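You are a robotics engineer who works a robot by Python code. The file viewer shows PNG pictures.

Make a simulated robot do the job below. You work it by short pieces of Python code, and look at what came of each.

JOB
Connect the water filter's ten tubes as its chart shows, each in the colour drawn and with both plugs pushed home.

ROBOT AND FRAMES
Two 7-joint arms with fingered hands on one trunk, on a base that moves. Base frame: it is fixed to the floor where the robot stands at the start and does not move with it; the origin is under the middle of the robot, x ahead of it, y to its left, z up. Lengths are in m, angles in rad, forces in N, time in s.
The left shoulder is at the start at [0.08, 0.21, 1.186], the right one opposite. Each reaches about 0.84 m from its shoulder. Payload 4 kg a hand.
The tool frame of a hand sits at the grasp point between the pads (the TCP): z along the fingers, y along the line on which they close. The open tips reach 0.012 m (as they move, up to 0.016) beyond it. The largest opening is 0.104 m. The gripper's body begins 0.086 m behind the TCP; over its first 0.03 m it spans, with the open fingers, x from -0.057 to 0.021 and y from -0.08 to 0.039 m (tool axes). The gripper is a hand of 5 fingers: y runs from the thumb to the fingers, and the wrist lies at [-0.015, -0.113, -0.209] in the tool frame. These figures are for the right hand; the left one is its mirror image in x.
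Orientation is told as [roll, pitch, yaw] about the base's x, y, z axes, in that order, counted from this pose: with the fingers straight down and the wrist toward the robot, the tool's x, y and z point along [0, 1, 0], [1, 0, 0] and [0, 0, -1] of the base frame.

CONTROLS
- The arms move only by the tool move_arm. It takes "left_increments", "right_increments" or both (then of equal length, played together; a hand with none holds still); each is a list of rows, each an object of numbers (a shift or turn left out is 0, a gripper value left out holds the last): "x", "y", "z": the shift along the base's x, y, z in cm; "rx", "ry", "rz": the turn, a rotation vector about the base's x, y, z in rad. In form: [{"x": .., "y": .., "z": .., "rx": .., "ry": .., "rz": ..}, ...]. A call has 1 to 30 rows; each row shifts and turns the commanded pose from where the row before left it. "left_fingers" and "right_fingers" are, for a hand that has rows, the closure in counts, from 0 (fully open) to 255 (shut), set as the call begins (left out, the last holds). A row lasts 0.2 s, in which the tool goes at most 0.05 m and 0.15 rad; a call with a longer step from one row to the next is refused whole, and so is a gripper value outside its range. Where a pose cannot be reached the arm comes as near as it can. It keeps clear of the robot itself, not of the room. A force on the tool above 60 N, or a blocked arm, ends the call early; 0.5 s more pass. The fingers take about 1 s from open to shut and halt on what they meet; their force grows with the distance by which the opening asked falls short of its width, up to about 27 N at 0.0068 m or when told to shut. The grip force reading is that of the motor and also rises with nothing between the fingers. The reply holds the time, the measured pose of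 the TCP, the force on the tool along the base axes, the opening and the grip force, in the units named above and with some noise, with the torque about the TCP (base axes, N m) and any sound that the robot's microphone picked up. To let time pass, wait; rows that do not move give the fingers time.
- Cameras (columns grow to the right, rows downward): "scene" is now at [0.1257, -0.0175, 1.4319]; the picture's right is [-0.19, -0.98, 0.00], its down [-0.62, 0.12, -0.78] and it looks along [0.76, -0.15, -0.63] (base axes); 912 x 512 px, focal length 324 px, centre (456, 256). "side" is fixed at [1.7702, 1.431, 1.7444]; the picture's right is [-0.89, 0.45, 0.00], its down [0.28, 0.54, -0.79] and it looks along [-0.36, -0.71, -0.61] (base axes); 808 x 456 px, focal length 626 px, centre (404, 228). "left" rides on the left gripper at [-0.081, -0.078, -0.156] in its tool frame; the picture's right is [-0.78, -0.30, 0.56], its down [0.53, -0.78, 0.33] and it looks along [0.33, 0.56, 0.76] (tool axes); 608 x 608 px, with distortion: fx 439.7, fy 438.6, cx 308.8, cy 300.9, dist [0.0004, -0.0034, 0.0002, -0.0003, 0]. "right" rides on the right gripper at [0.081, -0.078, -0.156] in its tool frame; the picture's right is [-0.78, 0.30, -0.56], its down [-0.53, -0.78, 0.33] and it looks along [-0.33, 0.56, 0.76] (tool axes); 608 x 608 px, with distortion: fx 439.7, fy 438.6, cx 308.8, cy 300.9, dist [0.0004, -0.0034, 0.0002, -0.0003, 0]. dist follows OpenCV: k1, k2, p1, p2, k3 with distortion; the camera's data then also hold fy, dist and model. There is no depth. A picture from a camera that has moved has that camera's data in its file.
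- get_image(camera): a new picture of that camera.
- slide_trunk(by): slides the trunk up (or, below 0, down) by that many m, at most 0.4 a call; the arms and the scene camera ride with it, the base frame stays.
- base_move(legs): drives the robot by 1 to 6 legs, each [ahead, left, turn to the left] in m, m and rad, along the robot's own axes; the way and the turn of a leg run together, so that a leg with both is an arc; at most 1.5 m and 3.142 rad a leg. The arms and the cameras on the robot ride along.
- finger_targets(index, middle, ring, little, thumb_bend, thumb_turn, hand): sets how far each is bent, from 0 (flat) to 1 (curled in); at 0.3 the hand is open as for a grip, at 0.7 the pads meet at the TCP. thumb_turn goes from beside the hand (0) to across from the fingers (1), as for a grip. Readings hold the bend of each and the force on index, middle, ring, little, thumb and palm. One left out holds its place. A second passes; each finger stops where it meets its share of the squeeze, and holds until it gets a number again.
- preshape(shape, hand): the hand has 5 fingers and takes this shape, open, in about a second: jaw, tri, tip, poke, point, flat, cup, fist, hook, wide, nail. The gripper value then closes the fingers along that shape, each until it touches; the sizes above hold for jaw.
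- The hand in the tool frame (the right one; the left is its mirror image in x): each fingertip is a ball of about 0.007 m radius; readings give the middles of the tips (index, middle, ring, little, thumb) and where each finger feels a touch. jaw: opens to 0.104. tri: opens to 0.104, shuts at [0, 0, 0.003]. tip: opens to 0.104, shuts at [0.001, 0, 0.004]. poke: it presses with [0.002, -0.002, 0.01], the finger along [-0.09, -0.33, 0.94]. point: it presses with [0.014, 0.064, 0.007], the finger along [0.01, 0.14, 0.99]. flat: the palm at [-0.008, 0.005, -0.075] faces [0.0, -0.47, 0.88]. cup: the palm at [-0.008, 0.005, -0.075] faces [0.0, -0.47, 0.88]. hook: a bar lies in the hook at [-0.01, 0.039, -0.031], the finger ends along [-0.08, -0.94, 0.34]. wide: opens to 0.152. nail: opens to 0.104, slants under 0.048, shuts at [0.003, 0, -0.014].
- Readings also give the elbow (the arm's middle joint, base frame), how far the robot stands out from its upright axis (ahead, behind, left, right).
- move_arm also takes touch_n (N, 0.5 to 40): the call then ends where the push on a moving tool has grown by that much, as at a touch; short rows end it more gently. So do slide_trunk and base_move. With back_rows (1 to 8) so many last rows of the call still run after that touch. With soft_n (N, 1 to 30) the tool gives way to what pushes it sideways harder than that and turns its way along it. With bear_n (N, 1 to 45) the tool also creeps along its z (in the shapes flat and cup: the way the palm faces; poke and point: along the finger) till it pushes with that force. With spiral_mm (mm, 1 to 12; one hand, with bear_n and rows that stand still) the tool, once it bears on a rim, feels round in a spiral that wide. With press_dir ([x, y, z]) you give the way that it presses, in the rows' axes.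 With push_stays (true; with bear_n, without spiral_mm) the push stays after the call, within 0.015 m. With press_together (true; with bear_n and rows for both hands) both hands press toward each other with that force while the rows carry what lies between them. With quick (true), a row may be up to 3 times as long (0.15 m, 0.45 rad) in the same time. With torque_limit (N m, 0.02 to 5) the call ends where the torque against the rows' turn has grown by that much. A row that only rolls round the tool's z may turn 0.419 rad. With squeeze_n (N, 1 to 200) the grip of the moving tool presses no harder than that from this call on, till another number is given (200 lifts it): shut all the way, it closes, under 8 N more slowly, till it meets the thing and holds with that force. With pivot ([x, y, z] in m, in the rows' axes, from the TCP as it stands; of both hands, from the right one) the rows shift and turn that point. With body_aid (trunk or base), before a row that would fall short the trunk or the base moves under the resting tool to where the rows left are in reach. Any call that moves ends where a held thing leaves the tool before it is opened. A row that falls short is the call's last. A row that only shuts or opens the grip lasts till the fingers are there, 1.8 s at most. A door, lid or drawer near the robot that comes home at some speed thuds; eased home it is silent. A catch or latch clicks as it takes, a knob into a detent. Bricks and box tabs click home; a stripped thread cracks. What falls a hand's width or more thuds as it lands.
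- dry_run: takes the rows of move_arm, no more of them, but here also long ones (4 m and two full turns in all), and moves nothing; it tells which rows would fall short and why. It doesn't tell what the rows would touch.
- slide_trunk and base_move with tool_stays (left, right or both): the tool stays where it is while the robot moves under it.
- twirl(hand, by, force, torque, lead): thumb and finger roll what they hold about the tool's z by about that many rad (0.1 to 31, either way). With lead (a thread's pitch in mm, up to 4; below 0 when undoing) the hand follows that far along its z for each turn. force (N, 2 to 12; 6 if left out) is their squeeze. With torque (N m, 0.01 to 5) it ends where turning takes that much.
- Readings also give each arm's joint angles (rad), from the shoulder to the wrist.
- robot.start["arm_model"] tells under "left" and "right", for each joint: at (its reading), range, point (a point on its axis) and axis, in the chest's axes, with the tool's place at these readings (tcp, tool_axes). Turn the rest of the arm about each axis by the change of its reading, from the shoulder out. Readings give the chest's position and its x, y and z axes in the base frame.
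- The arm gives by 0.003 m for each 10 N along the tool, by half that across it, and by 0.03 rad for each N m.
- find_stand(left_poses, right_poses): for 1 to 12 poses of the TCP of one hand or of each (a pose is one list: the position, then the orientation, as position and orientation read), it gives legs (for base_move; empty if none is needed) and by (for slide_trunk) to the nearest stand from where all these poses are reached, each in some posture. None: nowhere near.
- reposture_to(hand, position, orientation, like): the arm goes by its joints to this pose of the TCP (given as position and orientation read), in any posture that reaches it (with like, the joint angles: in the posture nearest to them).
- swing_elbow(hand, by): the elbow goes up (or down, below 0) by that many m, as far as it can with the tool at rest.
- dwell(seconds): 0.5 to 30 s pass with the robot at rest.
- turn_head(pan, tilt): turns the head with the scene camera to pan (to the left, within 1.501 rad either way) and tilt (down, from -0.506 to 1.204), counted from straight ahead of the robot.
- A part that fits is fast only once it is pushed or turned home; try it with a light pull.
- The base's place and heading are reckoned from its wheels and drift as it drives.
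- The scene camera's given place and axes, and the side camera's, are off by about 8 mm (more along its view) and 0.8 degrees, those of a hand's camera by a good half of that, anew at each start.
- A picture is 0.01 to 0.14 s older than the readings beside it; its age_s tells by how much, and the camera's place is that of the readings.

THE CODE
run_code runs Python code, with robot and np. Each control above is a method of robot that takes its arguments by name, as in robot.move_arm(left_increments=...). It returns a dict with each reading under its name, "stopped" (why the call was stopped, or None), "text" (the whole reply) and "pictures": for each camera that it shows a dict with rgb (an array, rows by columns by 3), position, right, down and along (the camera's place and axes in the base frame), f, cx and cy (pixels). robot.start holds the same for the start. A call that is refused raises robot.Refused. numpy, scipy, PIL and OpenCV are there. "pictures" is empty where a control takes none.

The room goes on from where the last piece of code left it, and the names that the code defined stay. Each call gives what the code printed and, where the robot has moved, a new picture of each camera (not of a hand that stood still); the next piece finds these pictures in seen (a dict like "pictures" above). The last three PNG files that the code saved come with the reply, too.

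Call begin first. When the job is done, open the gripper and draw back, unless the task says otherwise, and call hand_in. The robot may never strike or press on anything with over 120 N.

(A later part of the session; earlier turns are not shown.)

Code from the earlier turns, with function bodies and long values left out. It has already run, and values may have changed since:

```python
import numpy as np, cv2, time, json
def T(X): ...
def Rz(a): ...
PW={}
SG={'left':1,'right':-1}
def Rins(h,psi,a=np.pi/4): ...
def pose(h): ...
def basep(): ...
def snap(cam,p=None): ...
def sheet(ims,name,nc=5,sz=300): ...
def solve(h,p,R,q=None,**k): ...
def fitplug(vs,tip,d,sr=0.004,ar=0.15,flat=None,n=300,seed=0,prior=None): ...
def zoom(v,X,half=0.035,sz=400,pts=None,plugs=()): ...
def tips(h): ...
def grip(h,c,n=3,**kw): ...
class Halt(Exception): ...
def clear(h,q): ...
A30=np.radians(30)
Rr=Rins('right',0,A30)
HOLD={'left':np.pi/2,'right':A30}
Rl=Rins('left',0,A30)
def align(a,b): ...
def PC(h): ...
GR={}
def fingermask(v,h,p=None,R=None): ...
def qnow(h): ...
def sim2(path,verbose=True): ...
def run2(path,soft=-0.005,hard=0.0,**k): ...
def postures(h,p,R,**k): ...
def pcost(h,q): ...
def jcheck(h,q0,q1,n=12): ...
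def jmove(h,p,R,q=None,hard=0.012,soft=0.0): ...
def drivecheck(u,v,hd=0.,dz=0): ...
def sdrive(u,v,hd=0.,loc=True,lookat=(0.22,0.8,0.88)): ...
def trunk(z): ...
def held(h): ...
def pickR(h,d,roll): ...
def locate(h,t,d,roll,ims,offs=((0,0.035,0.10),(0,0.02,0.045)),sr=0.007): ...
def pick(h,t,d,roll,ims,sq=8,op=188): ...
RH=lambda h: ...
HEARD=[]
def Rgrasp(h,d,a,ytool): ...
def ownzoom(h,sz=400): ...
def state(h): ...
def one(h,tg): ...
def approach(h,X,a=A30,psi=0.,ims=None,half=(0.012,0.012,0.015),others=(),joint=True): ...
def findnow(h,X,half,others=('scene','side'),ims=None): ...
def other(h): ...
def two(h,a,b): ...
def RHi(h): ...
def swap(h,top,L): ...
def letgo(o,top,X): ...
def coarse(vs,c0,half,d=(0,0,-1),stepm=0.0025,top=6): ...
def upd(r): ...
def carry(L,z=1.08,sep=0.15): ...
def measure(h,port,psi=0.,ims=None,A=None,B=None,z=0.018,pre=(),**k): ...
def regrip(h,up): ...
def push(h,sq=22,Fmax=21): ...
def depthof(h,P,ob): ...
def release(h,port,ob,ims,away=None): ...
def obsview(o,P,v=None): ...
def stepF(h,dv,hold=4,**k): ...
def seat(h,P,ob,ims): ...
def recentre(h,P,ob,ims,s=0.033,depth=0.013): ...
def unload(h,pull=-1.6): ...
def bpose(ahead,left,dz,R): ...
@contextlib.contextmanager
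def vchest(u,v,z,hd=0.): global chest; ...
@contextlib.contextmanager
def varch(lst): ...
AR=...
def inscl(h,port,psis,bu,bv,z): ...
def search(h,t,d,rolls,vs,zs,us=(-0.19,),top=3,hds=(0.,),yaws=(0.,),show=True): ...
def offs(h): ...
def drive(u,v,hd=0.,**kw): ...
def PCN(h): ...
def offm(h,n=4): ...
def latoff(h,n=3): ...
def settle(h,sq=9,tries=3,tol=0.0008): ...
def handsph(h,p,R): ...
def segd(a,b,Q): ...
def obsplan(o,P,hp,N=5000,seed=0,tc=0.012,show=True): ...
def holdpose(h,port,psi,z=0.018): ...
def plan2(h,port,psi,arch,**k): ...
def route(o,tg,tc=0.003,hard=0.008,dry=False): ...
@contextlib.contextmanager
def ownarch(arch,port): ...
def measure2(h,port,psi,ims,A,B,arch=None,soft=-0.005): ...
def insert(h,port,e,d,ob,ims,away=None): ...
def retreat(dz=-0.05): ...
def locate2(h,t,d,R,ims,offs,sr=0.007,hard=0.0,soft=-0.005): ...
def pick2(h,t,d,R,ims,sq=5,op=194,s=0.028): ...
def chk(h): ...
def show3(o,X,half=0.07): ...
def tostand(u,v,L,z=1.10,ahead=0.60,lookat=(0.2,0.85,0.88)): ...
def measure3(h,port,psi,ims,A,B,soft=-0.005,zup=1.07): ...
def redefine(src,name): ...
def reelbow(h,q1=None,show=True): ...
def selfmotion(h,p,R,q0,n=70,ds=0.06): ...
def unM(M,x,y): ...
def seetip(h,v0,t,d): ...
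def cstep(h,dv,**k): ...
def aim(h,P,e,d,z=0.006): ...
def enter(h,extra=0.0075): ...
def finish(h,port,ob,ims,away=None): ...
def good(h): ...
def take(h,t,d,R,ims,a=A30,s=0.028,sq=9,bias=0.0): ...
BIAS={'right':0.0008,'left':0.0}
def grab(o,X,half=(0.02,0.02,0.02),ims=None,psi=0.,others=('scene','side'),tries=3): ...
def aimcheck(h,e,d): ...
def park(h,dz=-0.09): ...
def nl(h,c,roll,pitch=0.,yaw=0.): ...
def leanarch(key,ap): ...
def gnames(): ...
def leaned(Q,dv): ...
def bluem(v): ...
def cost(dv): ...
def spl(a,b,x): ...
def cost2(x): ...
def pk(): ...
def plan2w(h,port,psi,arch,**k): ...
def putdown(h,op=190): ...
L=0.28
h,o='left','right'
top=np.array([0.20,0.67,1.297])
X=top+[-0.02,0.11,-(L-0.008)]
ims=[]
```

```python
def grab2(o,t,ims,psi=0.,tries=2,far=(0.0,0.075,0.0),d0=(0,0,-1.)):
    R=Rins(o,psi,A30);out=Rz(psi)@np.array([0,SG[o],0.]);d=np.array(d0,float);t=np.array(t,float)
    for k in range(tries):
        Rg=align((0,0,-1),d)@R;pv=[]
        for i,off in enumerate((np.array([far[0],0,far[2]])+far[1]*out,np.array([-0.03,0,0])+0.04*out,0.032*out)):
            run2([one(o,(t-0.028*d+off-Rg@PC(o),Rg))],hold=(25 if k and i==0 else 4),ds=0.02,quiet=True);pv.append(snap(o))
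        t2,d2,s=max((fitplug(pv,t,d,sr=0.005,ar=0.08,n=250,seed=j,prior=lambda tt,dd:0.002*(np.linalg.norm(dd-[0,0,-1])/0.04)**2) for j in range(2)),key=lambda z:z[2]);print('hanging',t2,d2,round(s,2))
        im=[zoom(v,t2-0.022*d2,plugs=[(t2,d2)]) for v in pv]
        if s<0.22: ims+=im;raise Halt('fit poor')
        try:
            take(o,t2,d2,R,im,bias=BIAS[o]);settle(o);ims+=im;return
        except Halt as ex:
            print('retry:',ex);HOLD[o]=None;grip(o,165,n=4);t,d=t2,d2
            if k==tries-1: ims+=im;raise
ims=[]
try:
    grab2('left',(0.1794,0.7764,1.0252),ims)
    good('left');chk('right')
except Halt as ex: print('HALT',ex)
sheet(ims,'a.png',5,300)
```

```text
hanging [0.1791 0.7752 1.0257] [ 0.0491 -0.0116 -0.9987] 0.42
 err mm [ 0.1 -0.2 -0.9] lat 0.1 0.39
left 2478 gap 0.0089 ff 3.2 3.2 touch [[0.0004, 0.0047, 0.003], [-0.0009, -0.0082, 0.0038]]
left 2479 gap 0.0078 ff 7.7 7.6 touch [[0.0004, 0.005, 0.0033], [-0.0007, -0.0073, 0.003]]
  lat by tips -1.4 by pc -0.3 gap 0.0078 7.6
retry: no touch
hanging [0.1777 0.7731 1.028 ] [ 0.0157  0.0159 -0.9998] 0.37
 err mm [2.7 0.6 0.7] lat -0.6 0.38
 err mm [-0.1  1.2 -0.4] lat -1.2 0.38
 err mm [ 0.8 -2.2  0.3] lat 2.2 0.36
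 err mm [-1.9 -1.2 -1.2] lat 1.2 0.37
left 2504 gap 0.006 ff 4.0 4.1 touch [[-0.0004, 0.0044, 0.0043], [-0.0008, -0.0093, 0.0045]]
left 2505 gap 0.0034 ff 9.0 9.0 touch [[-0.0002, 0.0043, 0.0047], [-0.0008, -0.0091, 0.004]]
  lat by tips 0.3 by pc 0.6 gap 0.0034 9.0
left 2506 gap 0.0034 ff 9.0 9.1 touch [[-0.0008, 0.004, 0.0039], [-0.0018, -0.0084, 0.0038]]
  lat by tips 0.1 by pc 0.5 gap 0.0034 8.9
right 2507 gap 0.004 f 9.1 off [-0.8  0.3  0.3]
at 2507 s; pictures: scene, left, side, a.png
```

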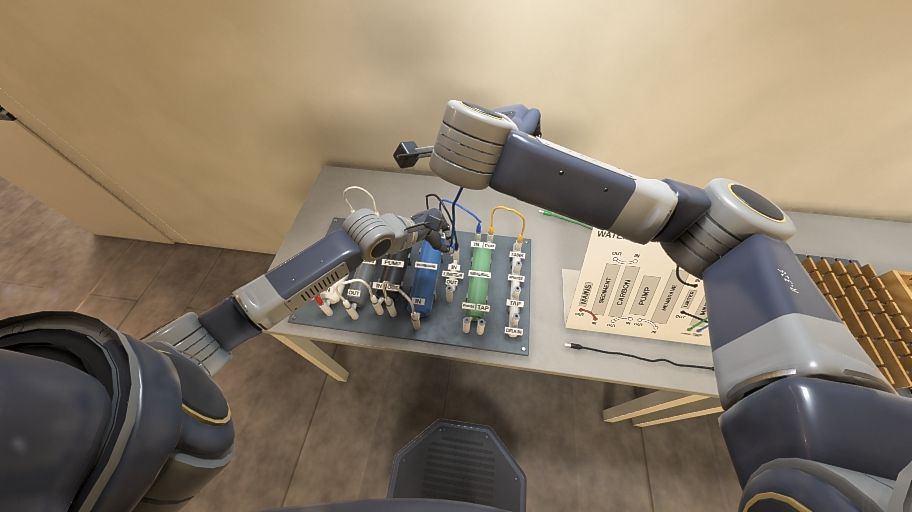

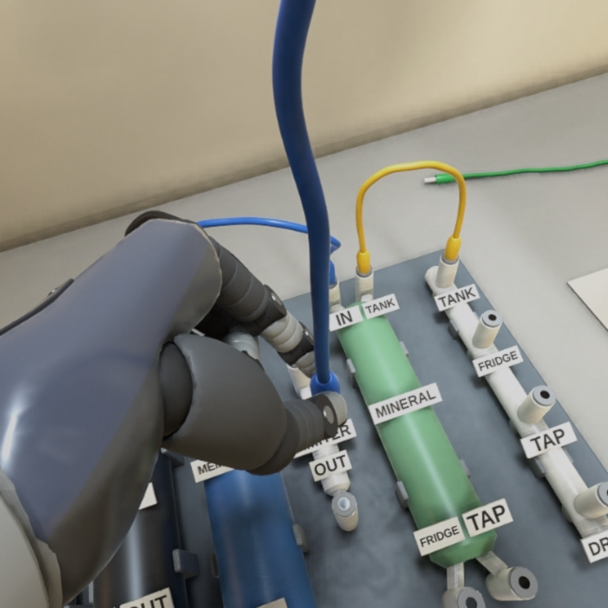

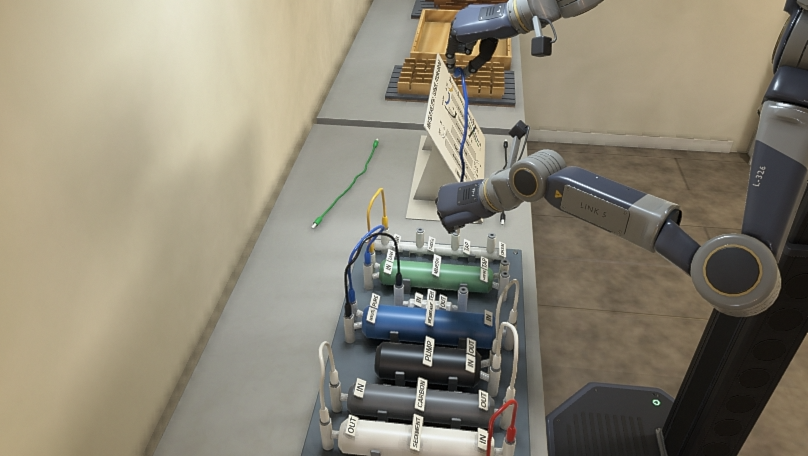

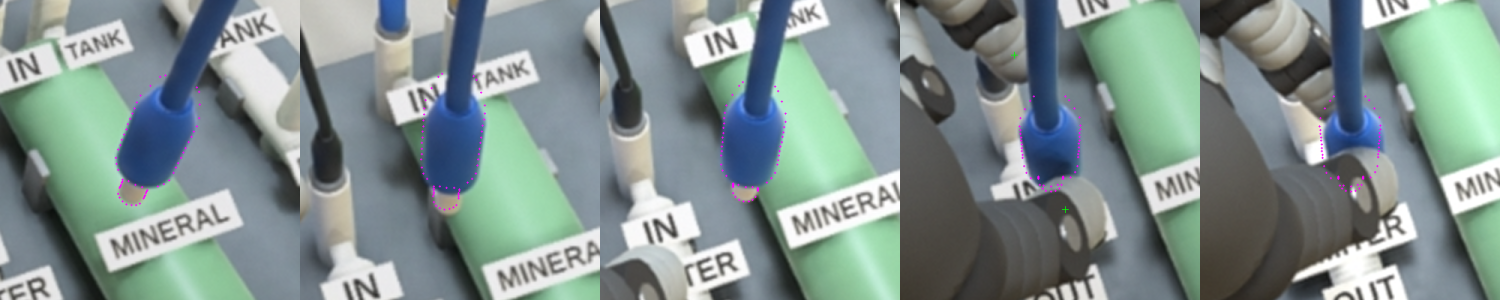

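```python
ims=[]
try:
    tostand(-0.46,0.66,L,z=1.11,ahead=0.60,lookat=(0.15,0.68,0.88))
    trunk(1.39)
    for hh in SG:
        p_,R_=pose(hh);vs=[snap(other(hh)),snap(hh),snap('side')]
        t0=p_+R_@(PC(hh)+0.033*GR[hh][1]);d0=R_@GR[hh][1]
        ims+=[zoom(v,t0-0.022*d0,plugs=[(t0,d0)],pts=tips(hh)[[0,4]]) for v in vs]
except Halt as ex: print('HALT',ex)
sheet(ims,'a.png',3,400)
print(pose('left')[0],pose('right')[0],basep())
```

```text
off right 0.004 0.004 [0.1859 0.646  1.1115]
loc 6 [ 0.0011 -0.0003  0.0001] med px 0.06 out 0
base [-0.4606  0.6606 -0.0027] chest z 1.45
left 2516 gap 0.0034 f 8.9 off [-0.1  0.3  0.2]
right 2516 gap 0.004 f 9.2 off [-0.1  1.  -0.5]
[0.1399 0.7324 1.051 ] [0.1403 0.5792 1.0514] [-0.4606  0.6606 -0.0027]
at 2517 s; pictures: scene, right, left, side, a.png
```

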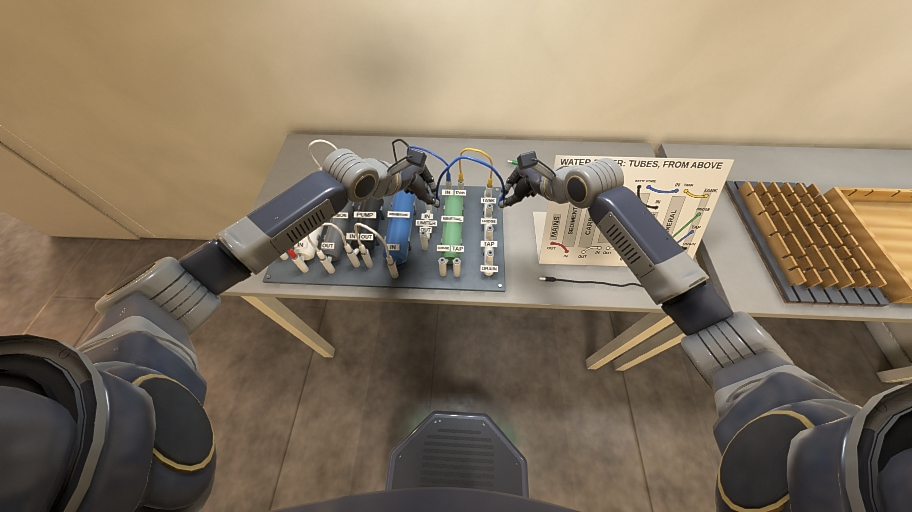

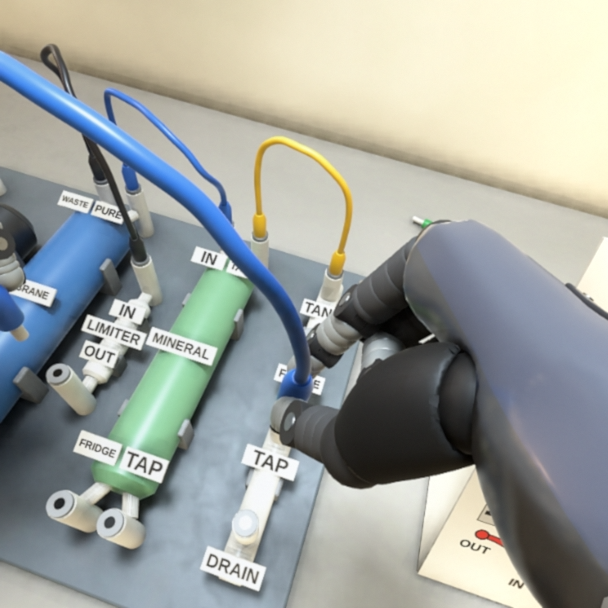

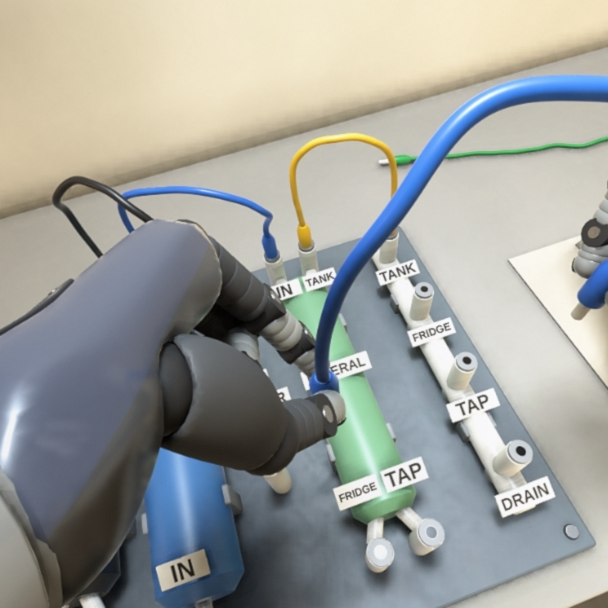

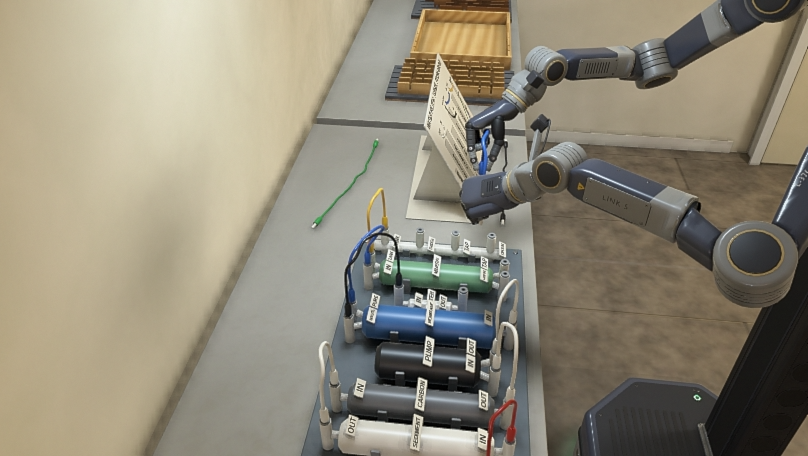

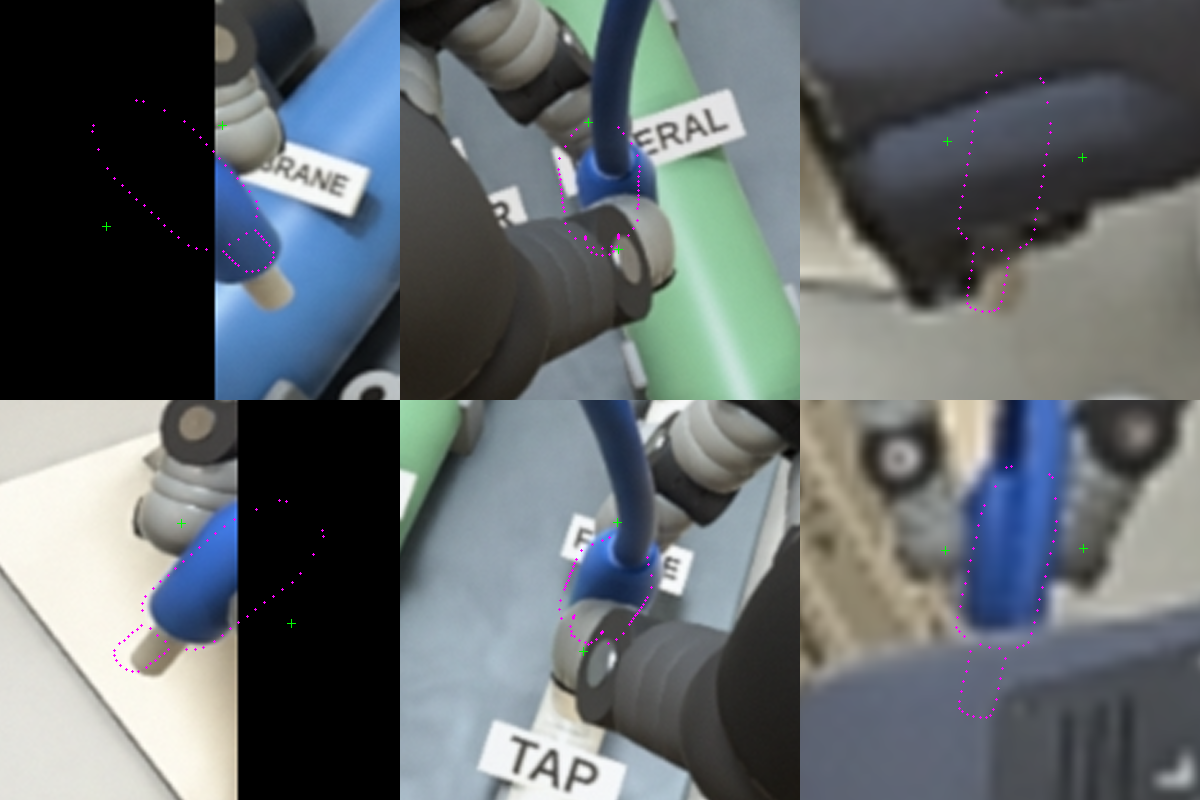

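```python
def regr(ims,sr=0.006):
    for hh in SG:
        p_,R_=pose(hh);vs=[snap(other(hh)),snap(hh)]
        for v in vs: v['mask']=fingermask(v,hh,p_,R_)
        t0=p_+R_@(PC(hh)+0.033*GR[hh][1]);d0=R_@GR[hh][1]
        c0=p_+R_@PC(hh)
        pr=lambda tt,dd:0.001*(np.linalg.norm(dd-d0)/0.04)**2+0.001*np.sum(np.cross(tt-c0,dd)**2)/1e-6
        t1,d1,s=max((fitplug(vs,t0,d0,sr=sr,ar=0.25,n=500,seed=j,prior=pr) for j in range(3)),key=lambda z:z[2])
        print(hh,'s %.4f'%((t1-c0)@d1),'off axis %.4f'%np.linalg.norm(np.cross(t1-c0,d1)),(R_.T@d1).round(3),GR[hh][1].round(3),round(s,2))
        ims+=[zoom(v,t1-0.022*d1,plugs=[(t1,d1)]) for v in vs];NEW[hh]=(R_.T@(t1-p_),R_.T@d1)
NEW={};ims=[]
try:
    c=np.array([0.14,0.66,1.05])
    run2([((c+[0,0.06,0],Rz(-0.15)@Rl),(c-[0,0.06,0],Rz(0.15)@Rr))],ds=0.02,hold=3,quiet=True)
    regr(ims)
except Halt as ex: print('HALT',ex)
sheet(ims,'a.png',4,400)
```

```text
left s 0.0348 off axis 0.0031 [ 0.477 -0.018  0.879] [0.542 0.057 0.838] 0.35
right s 0.0303 off axis 0.0018 [-0.476  0.003  0.88 ] [-0.407  0.118  0.906] 0.37
at 2518 s; pictures: scene, right, left, side, a.png
```

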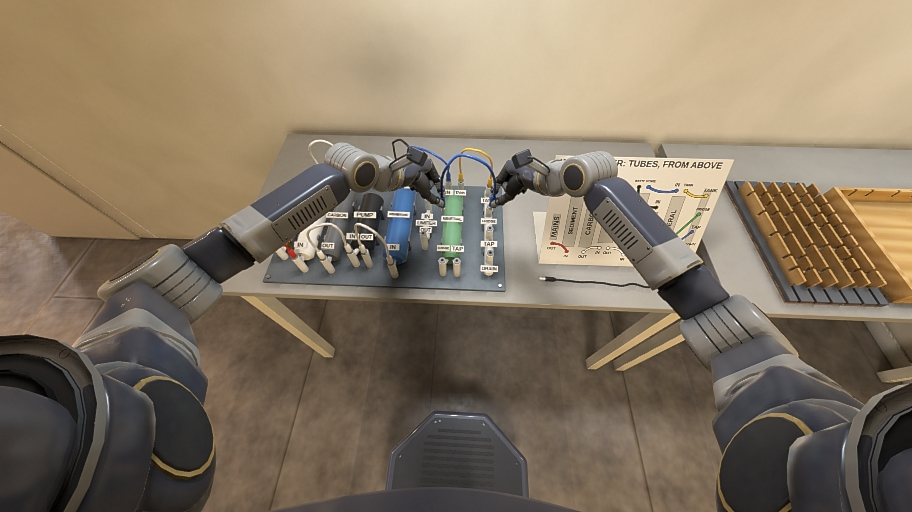

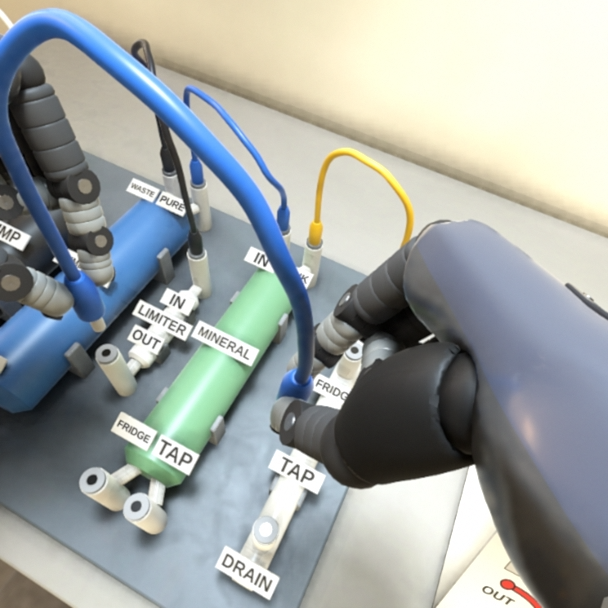

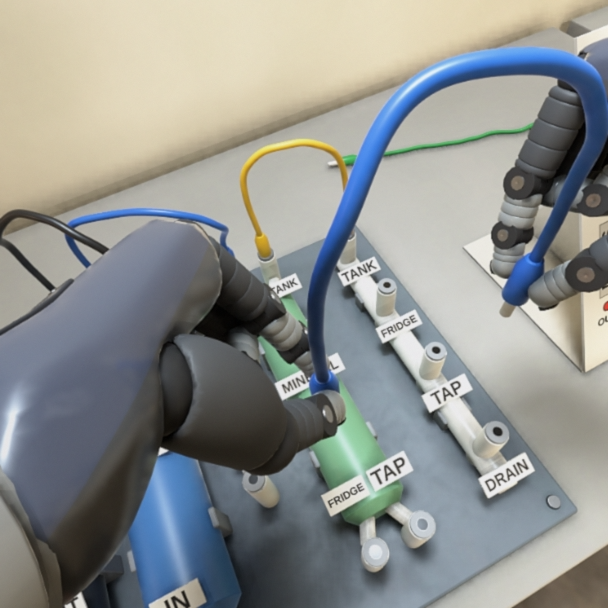

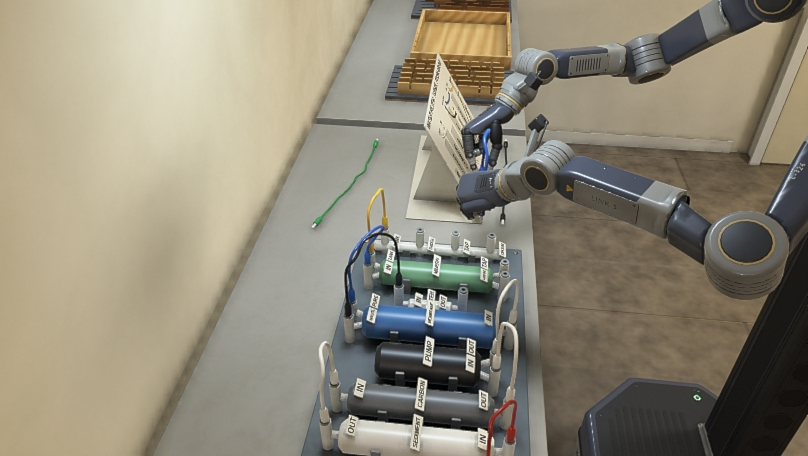

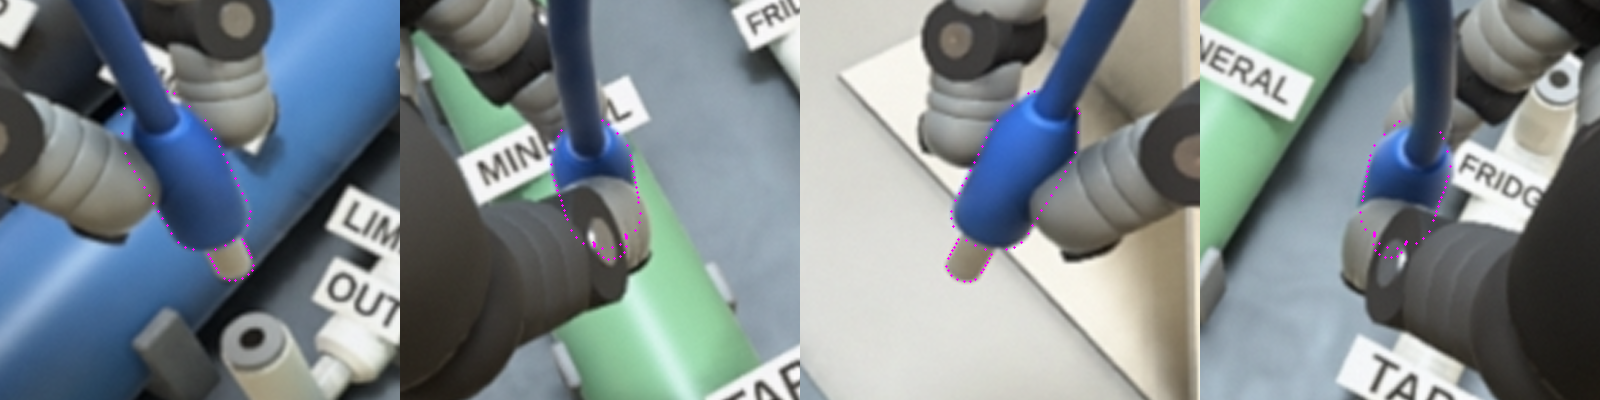

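```python
for hh in SG: GR[hh]=NEW[hh]
k='blueB';print(AR[k])
for hh,pt,pss in (('left','min_tap',(-0.3,0,0.2,0.4)),('right','tap',(0.2,0,-0.2,-0.4,-0.6))):
    for ps in pss:
        hp=holdpose(hh,pt,ps,-0.014);q,err=solve(hh,hp[0],hp[1],qnow(hh),it=60,margin=0.03);print(hh,ps,round(err,4),clear(hh,q).round(3),q.round(2))
h,o='left','right';port='min_tap';psi=0.1;ims=[]
try:
    A,B=obsplanw(o,PW[port],holdpose(h,port,psi),N=14000,umax=215,dumax=0.06,minsep=0.10)
except Halt as ex: print('HALT',ex)
```

```text
('min_tap', 'tap', 0.28)
left -0.3 0.0 [0.109 0.023 0.229 0.529 0.042] [ 0.62  0.68 -1.45  1.09  1.14 -0.53  0.13]
left 0 0.0 [0.109 0.023 0.239 0.54  0.063] [ 0.68  0.54 -1.46  1.24  0.46 -0.54  0.85]
left 0.2 0.0 [0.109 0.023 0.245 0.544 0.068] [ 0.65  0.42 -1.37  1.29  0.09 -0.64  1.19]
left 0.4 0.0 [0.109 0.023 0.25  0.55  0.076] [ 0.55  0.35 -1.27  1.31 -0.2  -0.76  1.49]
right 0.2 0.0 [0.104 0.021 0.041 0.428 0.11 ] [ 0.22  0.83 -0.97  0.51  1.44 -0.59 -0.3 ]
right 0 0.0 [0.104 0.021 0.048 0.434 0.113] [ 0.3   0.77 -1.1   0.7   1.08 -0.47  0.26]
right -0.2 0.0 [0.104 0.021 0.054 0.438 0.118] [ 0.31  0.71 -1.08  0.81  0.56 -0.48  0.85]
right -0.4 0.0 [0.104 0.022 0.058 0.443 0.123] [ 0.25  0.64 -0.98  0.87  0.14 -0.57  1.29]
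right -0.6 0.0 [0.104 0.023 0.064 0.448 0.129] [ 0.15  0.6  -0.89  0.88 -0.14 -0.71  1.63]
obs 250 angle 0.83 [(array([ 0.025, -0.117,  0.059]), np.float64(1.35), np.float64(-1.38)), (array([-0.061, -0.092,  0.053]), np.float64(1.34), np.float64(-0.55))]
at 2518 s; pictures: none, as the robot has not moved
```

```python
def look4(ims,P,e,vs):
    ims+=[zoom(v,P+[0,0,0.01],half=0.018,pts=[P,P+e]) for v in vs]
ims=[]
try:
    P,e,d,oa,ob=measure3(h,port,psi,ims,A,B,zup=1.02)
    aimcheck(h,e,d)
    for hh in SG: chk(hh)
except Halt as ex: print('HALT',ex)
if ims: look4(ims,P,e,(oa,ob));sheet(ims,'a.png',2,500)
```

```text
stereo tip-port [ 1.   1.5 16.4] kin [ 1.3 -0.5 18.4] d [-0.029  0.015 -0.999] 0.39
after straightening 0.0 [0.11  0.024 0.242 0.543 0.065] [ 0.69  0.48 -1.45  1.27  0.24 -0.55  1.06]
left 2525 gap 0.004 f 9.3 off [ 0.6 -0.2  0.4]
right 2525 gap 0.004 f 9.0 off [-0.5  1.  -0.2]
at 2525 s; pictures: scene, right, left, side, a.png
```

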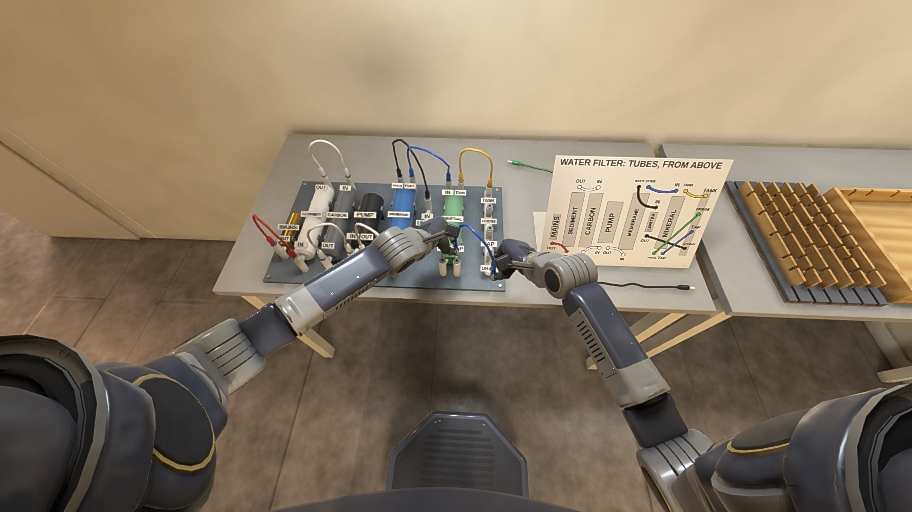

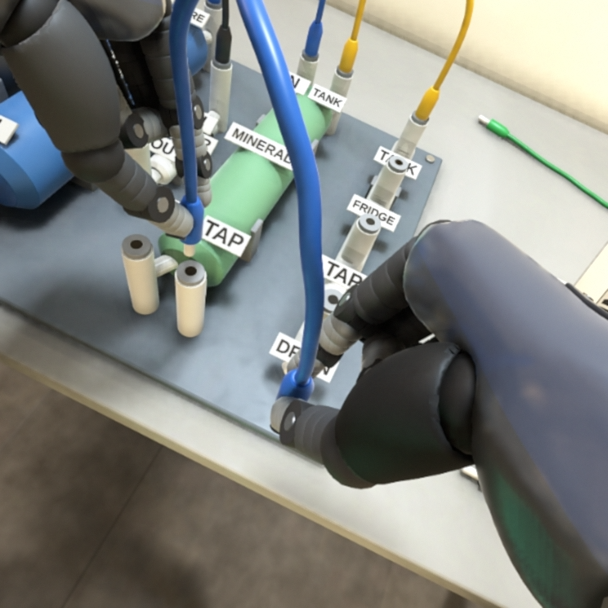

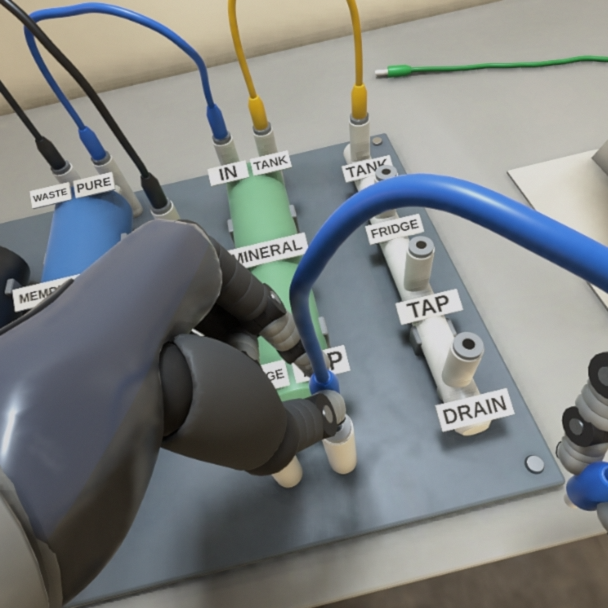

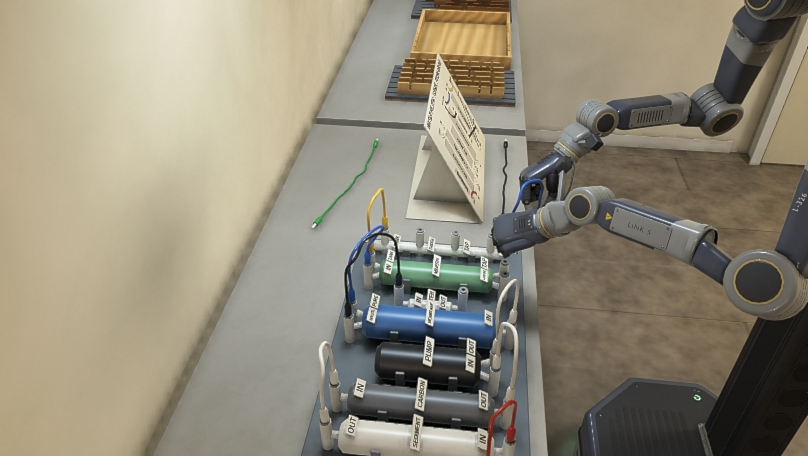

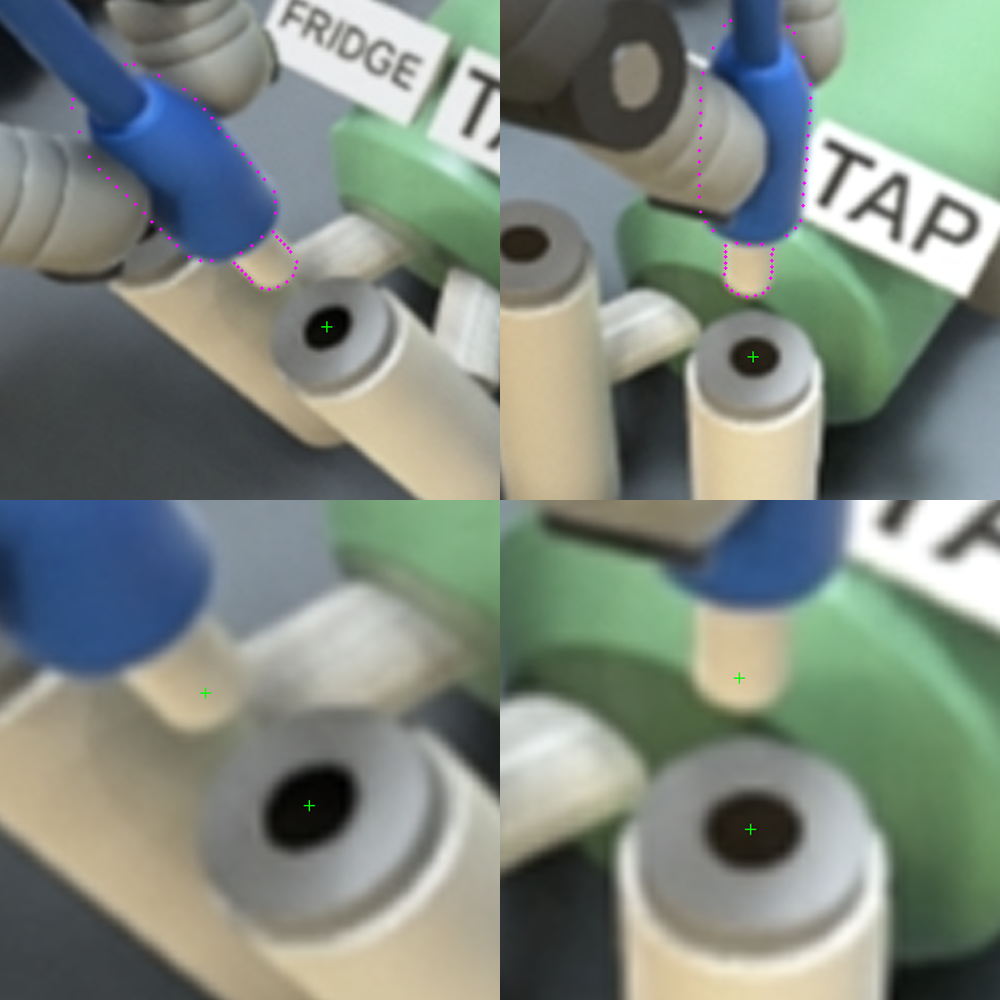

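```python
ims=[]
try:
    insert(h,port,e,d,ob,ims);chk(o)
except Halt as ex: print('HALT',ex)
sheet(ims,'a.png',4,300);print(HEARD[-2:],pose(h)[0])
```

```text
check side/up [-0.5 -3. ]
 enter [(np.float64(4.5), 0.0), (np.float64(3.0), -0.1), (np.float64(1.5), -0.3), (np.float64(0.0), -0.2), (np.float64(-1.5), -0.1), (np.float64(-3.0), 0.1), (np.float64(-4.5), 0.8), (np.float64(-6.0), 1.6), (np.float64(-7.5), 3.0), (np.float64(-9.0), 4.0), (np.float64(-10.5), 5.7), (np.float64(-12.0), 3.5), (np.float64(-13.5), 4.2), (np.float64(-15.0), 7.1)] onset -5.0
 recentre [-0.1]
 grip 18.5 [[-0.0013, 0.0016, 0.0049], [0.0002, -0.0088, 0.0048]]
 push [([0, 0, -7], [0, 1, 5], 20), ([0, 2, -7], [-1, 0, 6], 21), ([1, 1, -8], [-1, 0, 9], 22), ([1, 1, -9], [-1, 0, 11], 22), ([1, 1, -9], [-1, 0, 14], 23), ([0, 2, -13], [-1, -1, 10], 22)] ['heard: snap']
 unload [9.2, 5.8, 0.1]
right 2563 gap 0.004 f 9.0 off [-0.2  0.3 -0. ]
[(2284.9, 'heard: snap'), (2555.3, 'heard: snap')] [0.0716 0.7224 0.9403]
at 2563 s; pictures: scene, left, side, a.png
```

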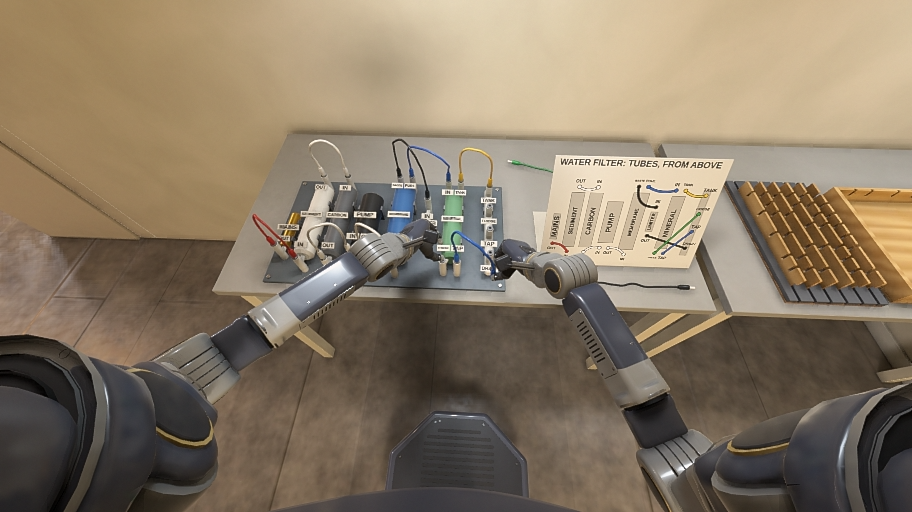

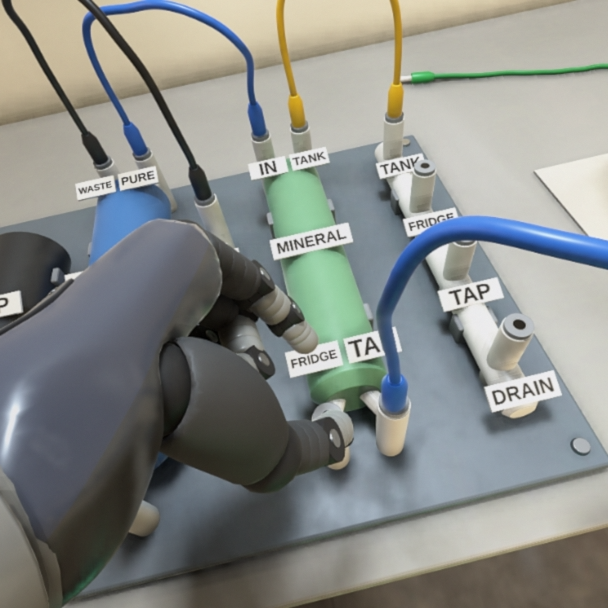

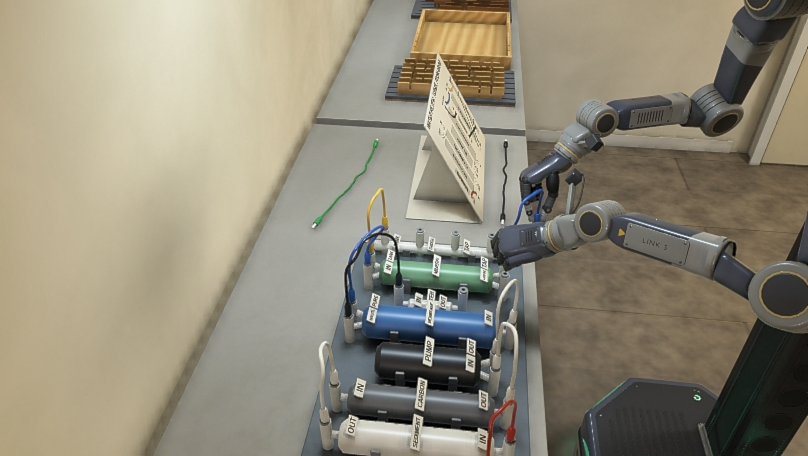

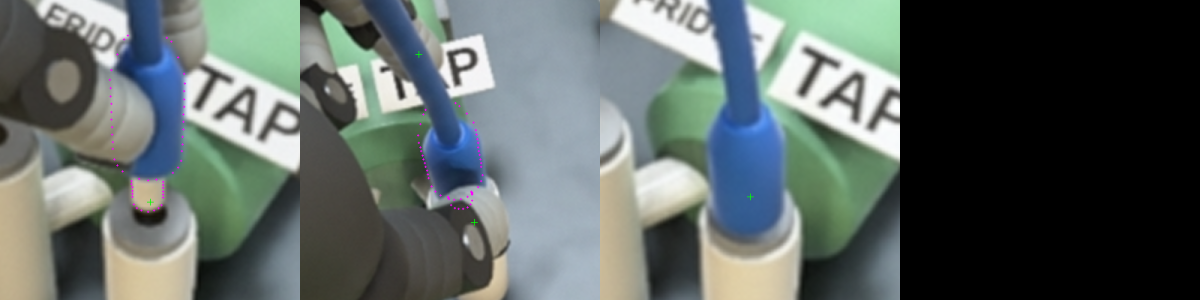

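```python
h,o='right','left';port='tap';psi=-0.3;ims=[]
try:
    pl_,Rl_=pose('left');pr_,Rr_=pose('right')
    run2([((pl_+[0.0,0.025,0.03],Rl_),(pr_+[0.02,0,0.035],Rr_))],ds=0.02,quiet=True)
    A,B=plan2w(h,port,psi,AR[k],N=12000,dumax=0.06,tc=0.022)
    P,e,d,oa,ob=measure2(h,port,psi,ims,A,B,AR[k])
    aimcheck(h,e,d);chk(h)
except Halt as ex: print('HALT',ex)
if ims: look4(ims,P,e,(oa,ob));sheet(ims,'a.png',2,500)
```

```text
obs 250 angle 0.81 [(array([-0.001,  0.118,  0.063]), np.float64(1.38), np.float64(1.3)), (array([0.009, 0.061, 0.061]), np.float64(1.24), np.float64(0.49))]
stereo tip-port [-1.8  2.8 16.5] kin [-1.   0.4 16.9] d [-0.004  0.06  -0.998] 0.36
after straightening 0.0 [0.108 0.024 0.058 0.44  0.12 ] [ 0.25  0.65 -0.98  0.87  0.22 -0.57  1.11]
right 2572 gap 0.004 f 9.0 off [-0.8  1.  -0.3]
at 2572 s; pictures: scene, right, left, side, a.png
```

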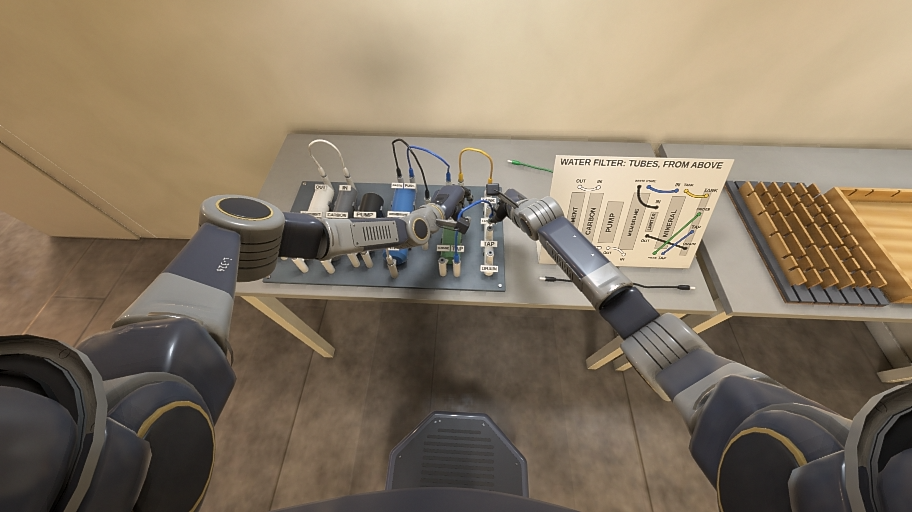

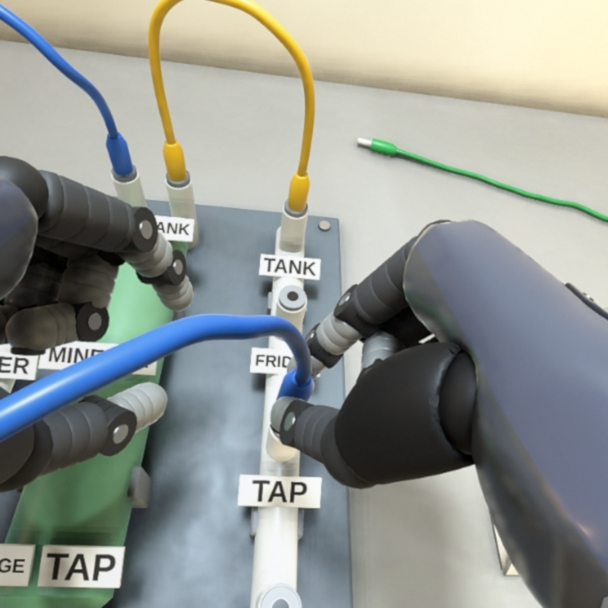

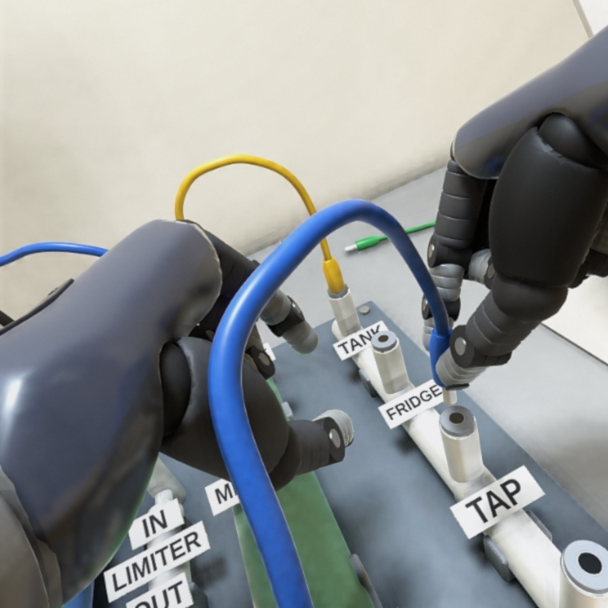

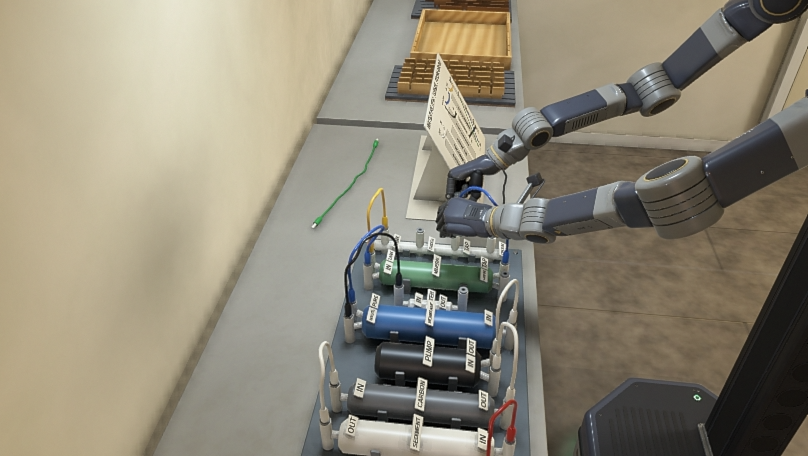

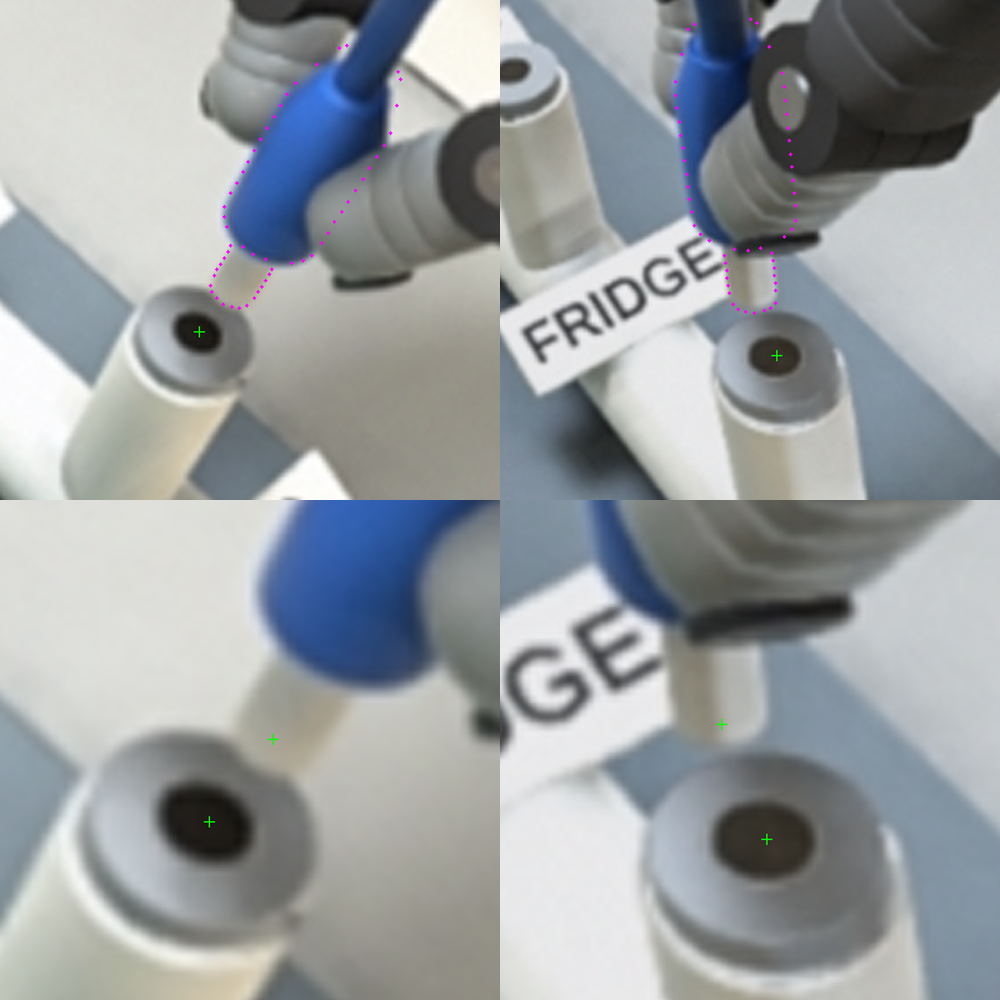

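```python
ims=[]
try:
    insert(h,port,e+np.array([-0.0005,0.0003,0.0002]),d,ob,ims)
except Halt as ex: print('HALT',ex)
sheet(ims,'a.png',4,300);print(HEARD[-2:],pose(h)[0])
```

```text
check side/up [0.  1.5]
 enter [(np.float64(4.5), -0.2), (np.float64(3.0), -0.5), (np.float64(1.5), -0.0), (np.float64(0.0), 0.2), (np.float64(-1.5), 0.2), (np.float64(-3.0), 0.3), (np.float64(-4.5), 1.0), (np.float64(-6.0), 1.8), (np.float64(-7.5), 3.5), (np.float64(-9.0), 3.5), (np.float64(-10.5), 4.8), (np.float64(-12.0), 4.2), (np.float64(-13.5), 6.2)] onset -5.0
 recentre [0.4]
 grip 20.3 [[0.001, 0.003, 0.004], [0.0006, -0.0097, 0.003]]
 push [([0, 0, -8], [0, 0, 2], 21), ([0, 0, -8], [0, 0, 4], 21), ([0, 0, -9], [-1, 0, 7], 21), ([0, -1, -10], [-1, -1, 10], 22), ([0, 0, -10], [-1, 0, 11], 22), ([1, 0, -10], [-1, -1, 13], 23), ([1, 1, -13], [-1, -1, 10], 22)] ['heard: snap']
 unload [8.1, 4.9, 2.4, 0.3]
[(2555.3, 'heard: snap'), (2600.8, 'heard: snap')] [0.1757 0.557  0.9349]
at 2609 s; pictures: scene, right, side, a.png
```

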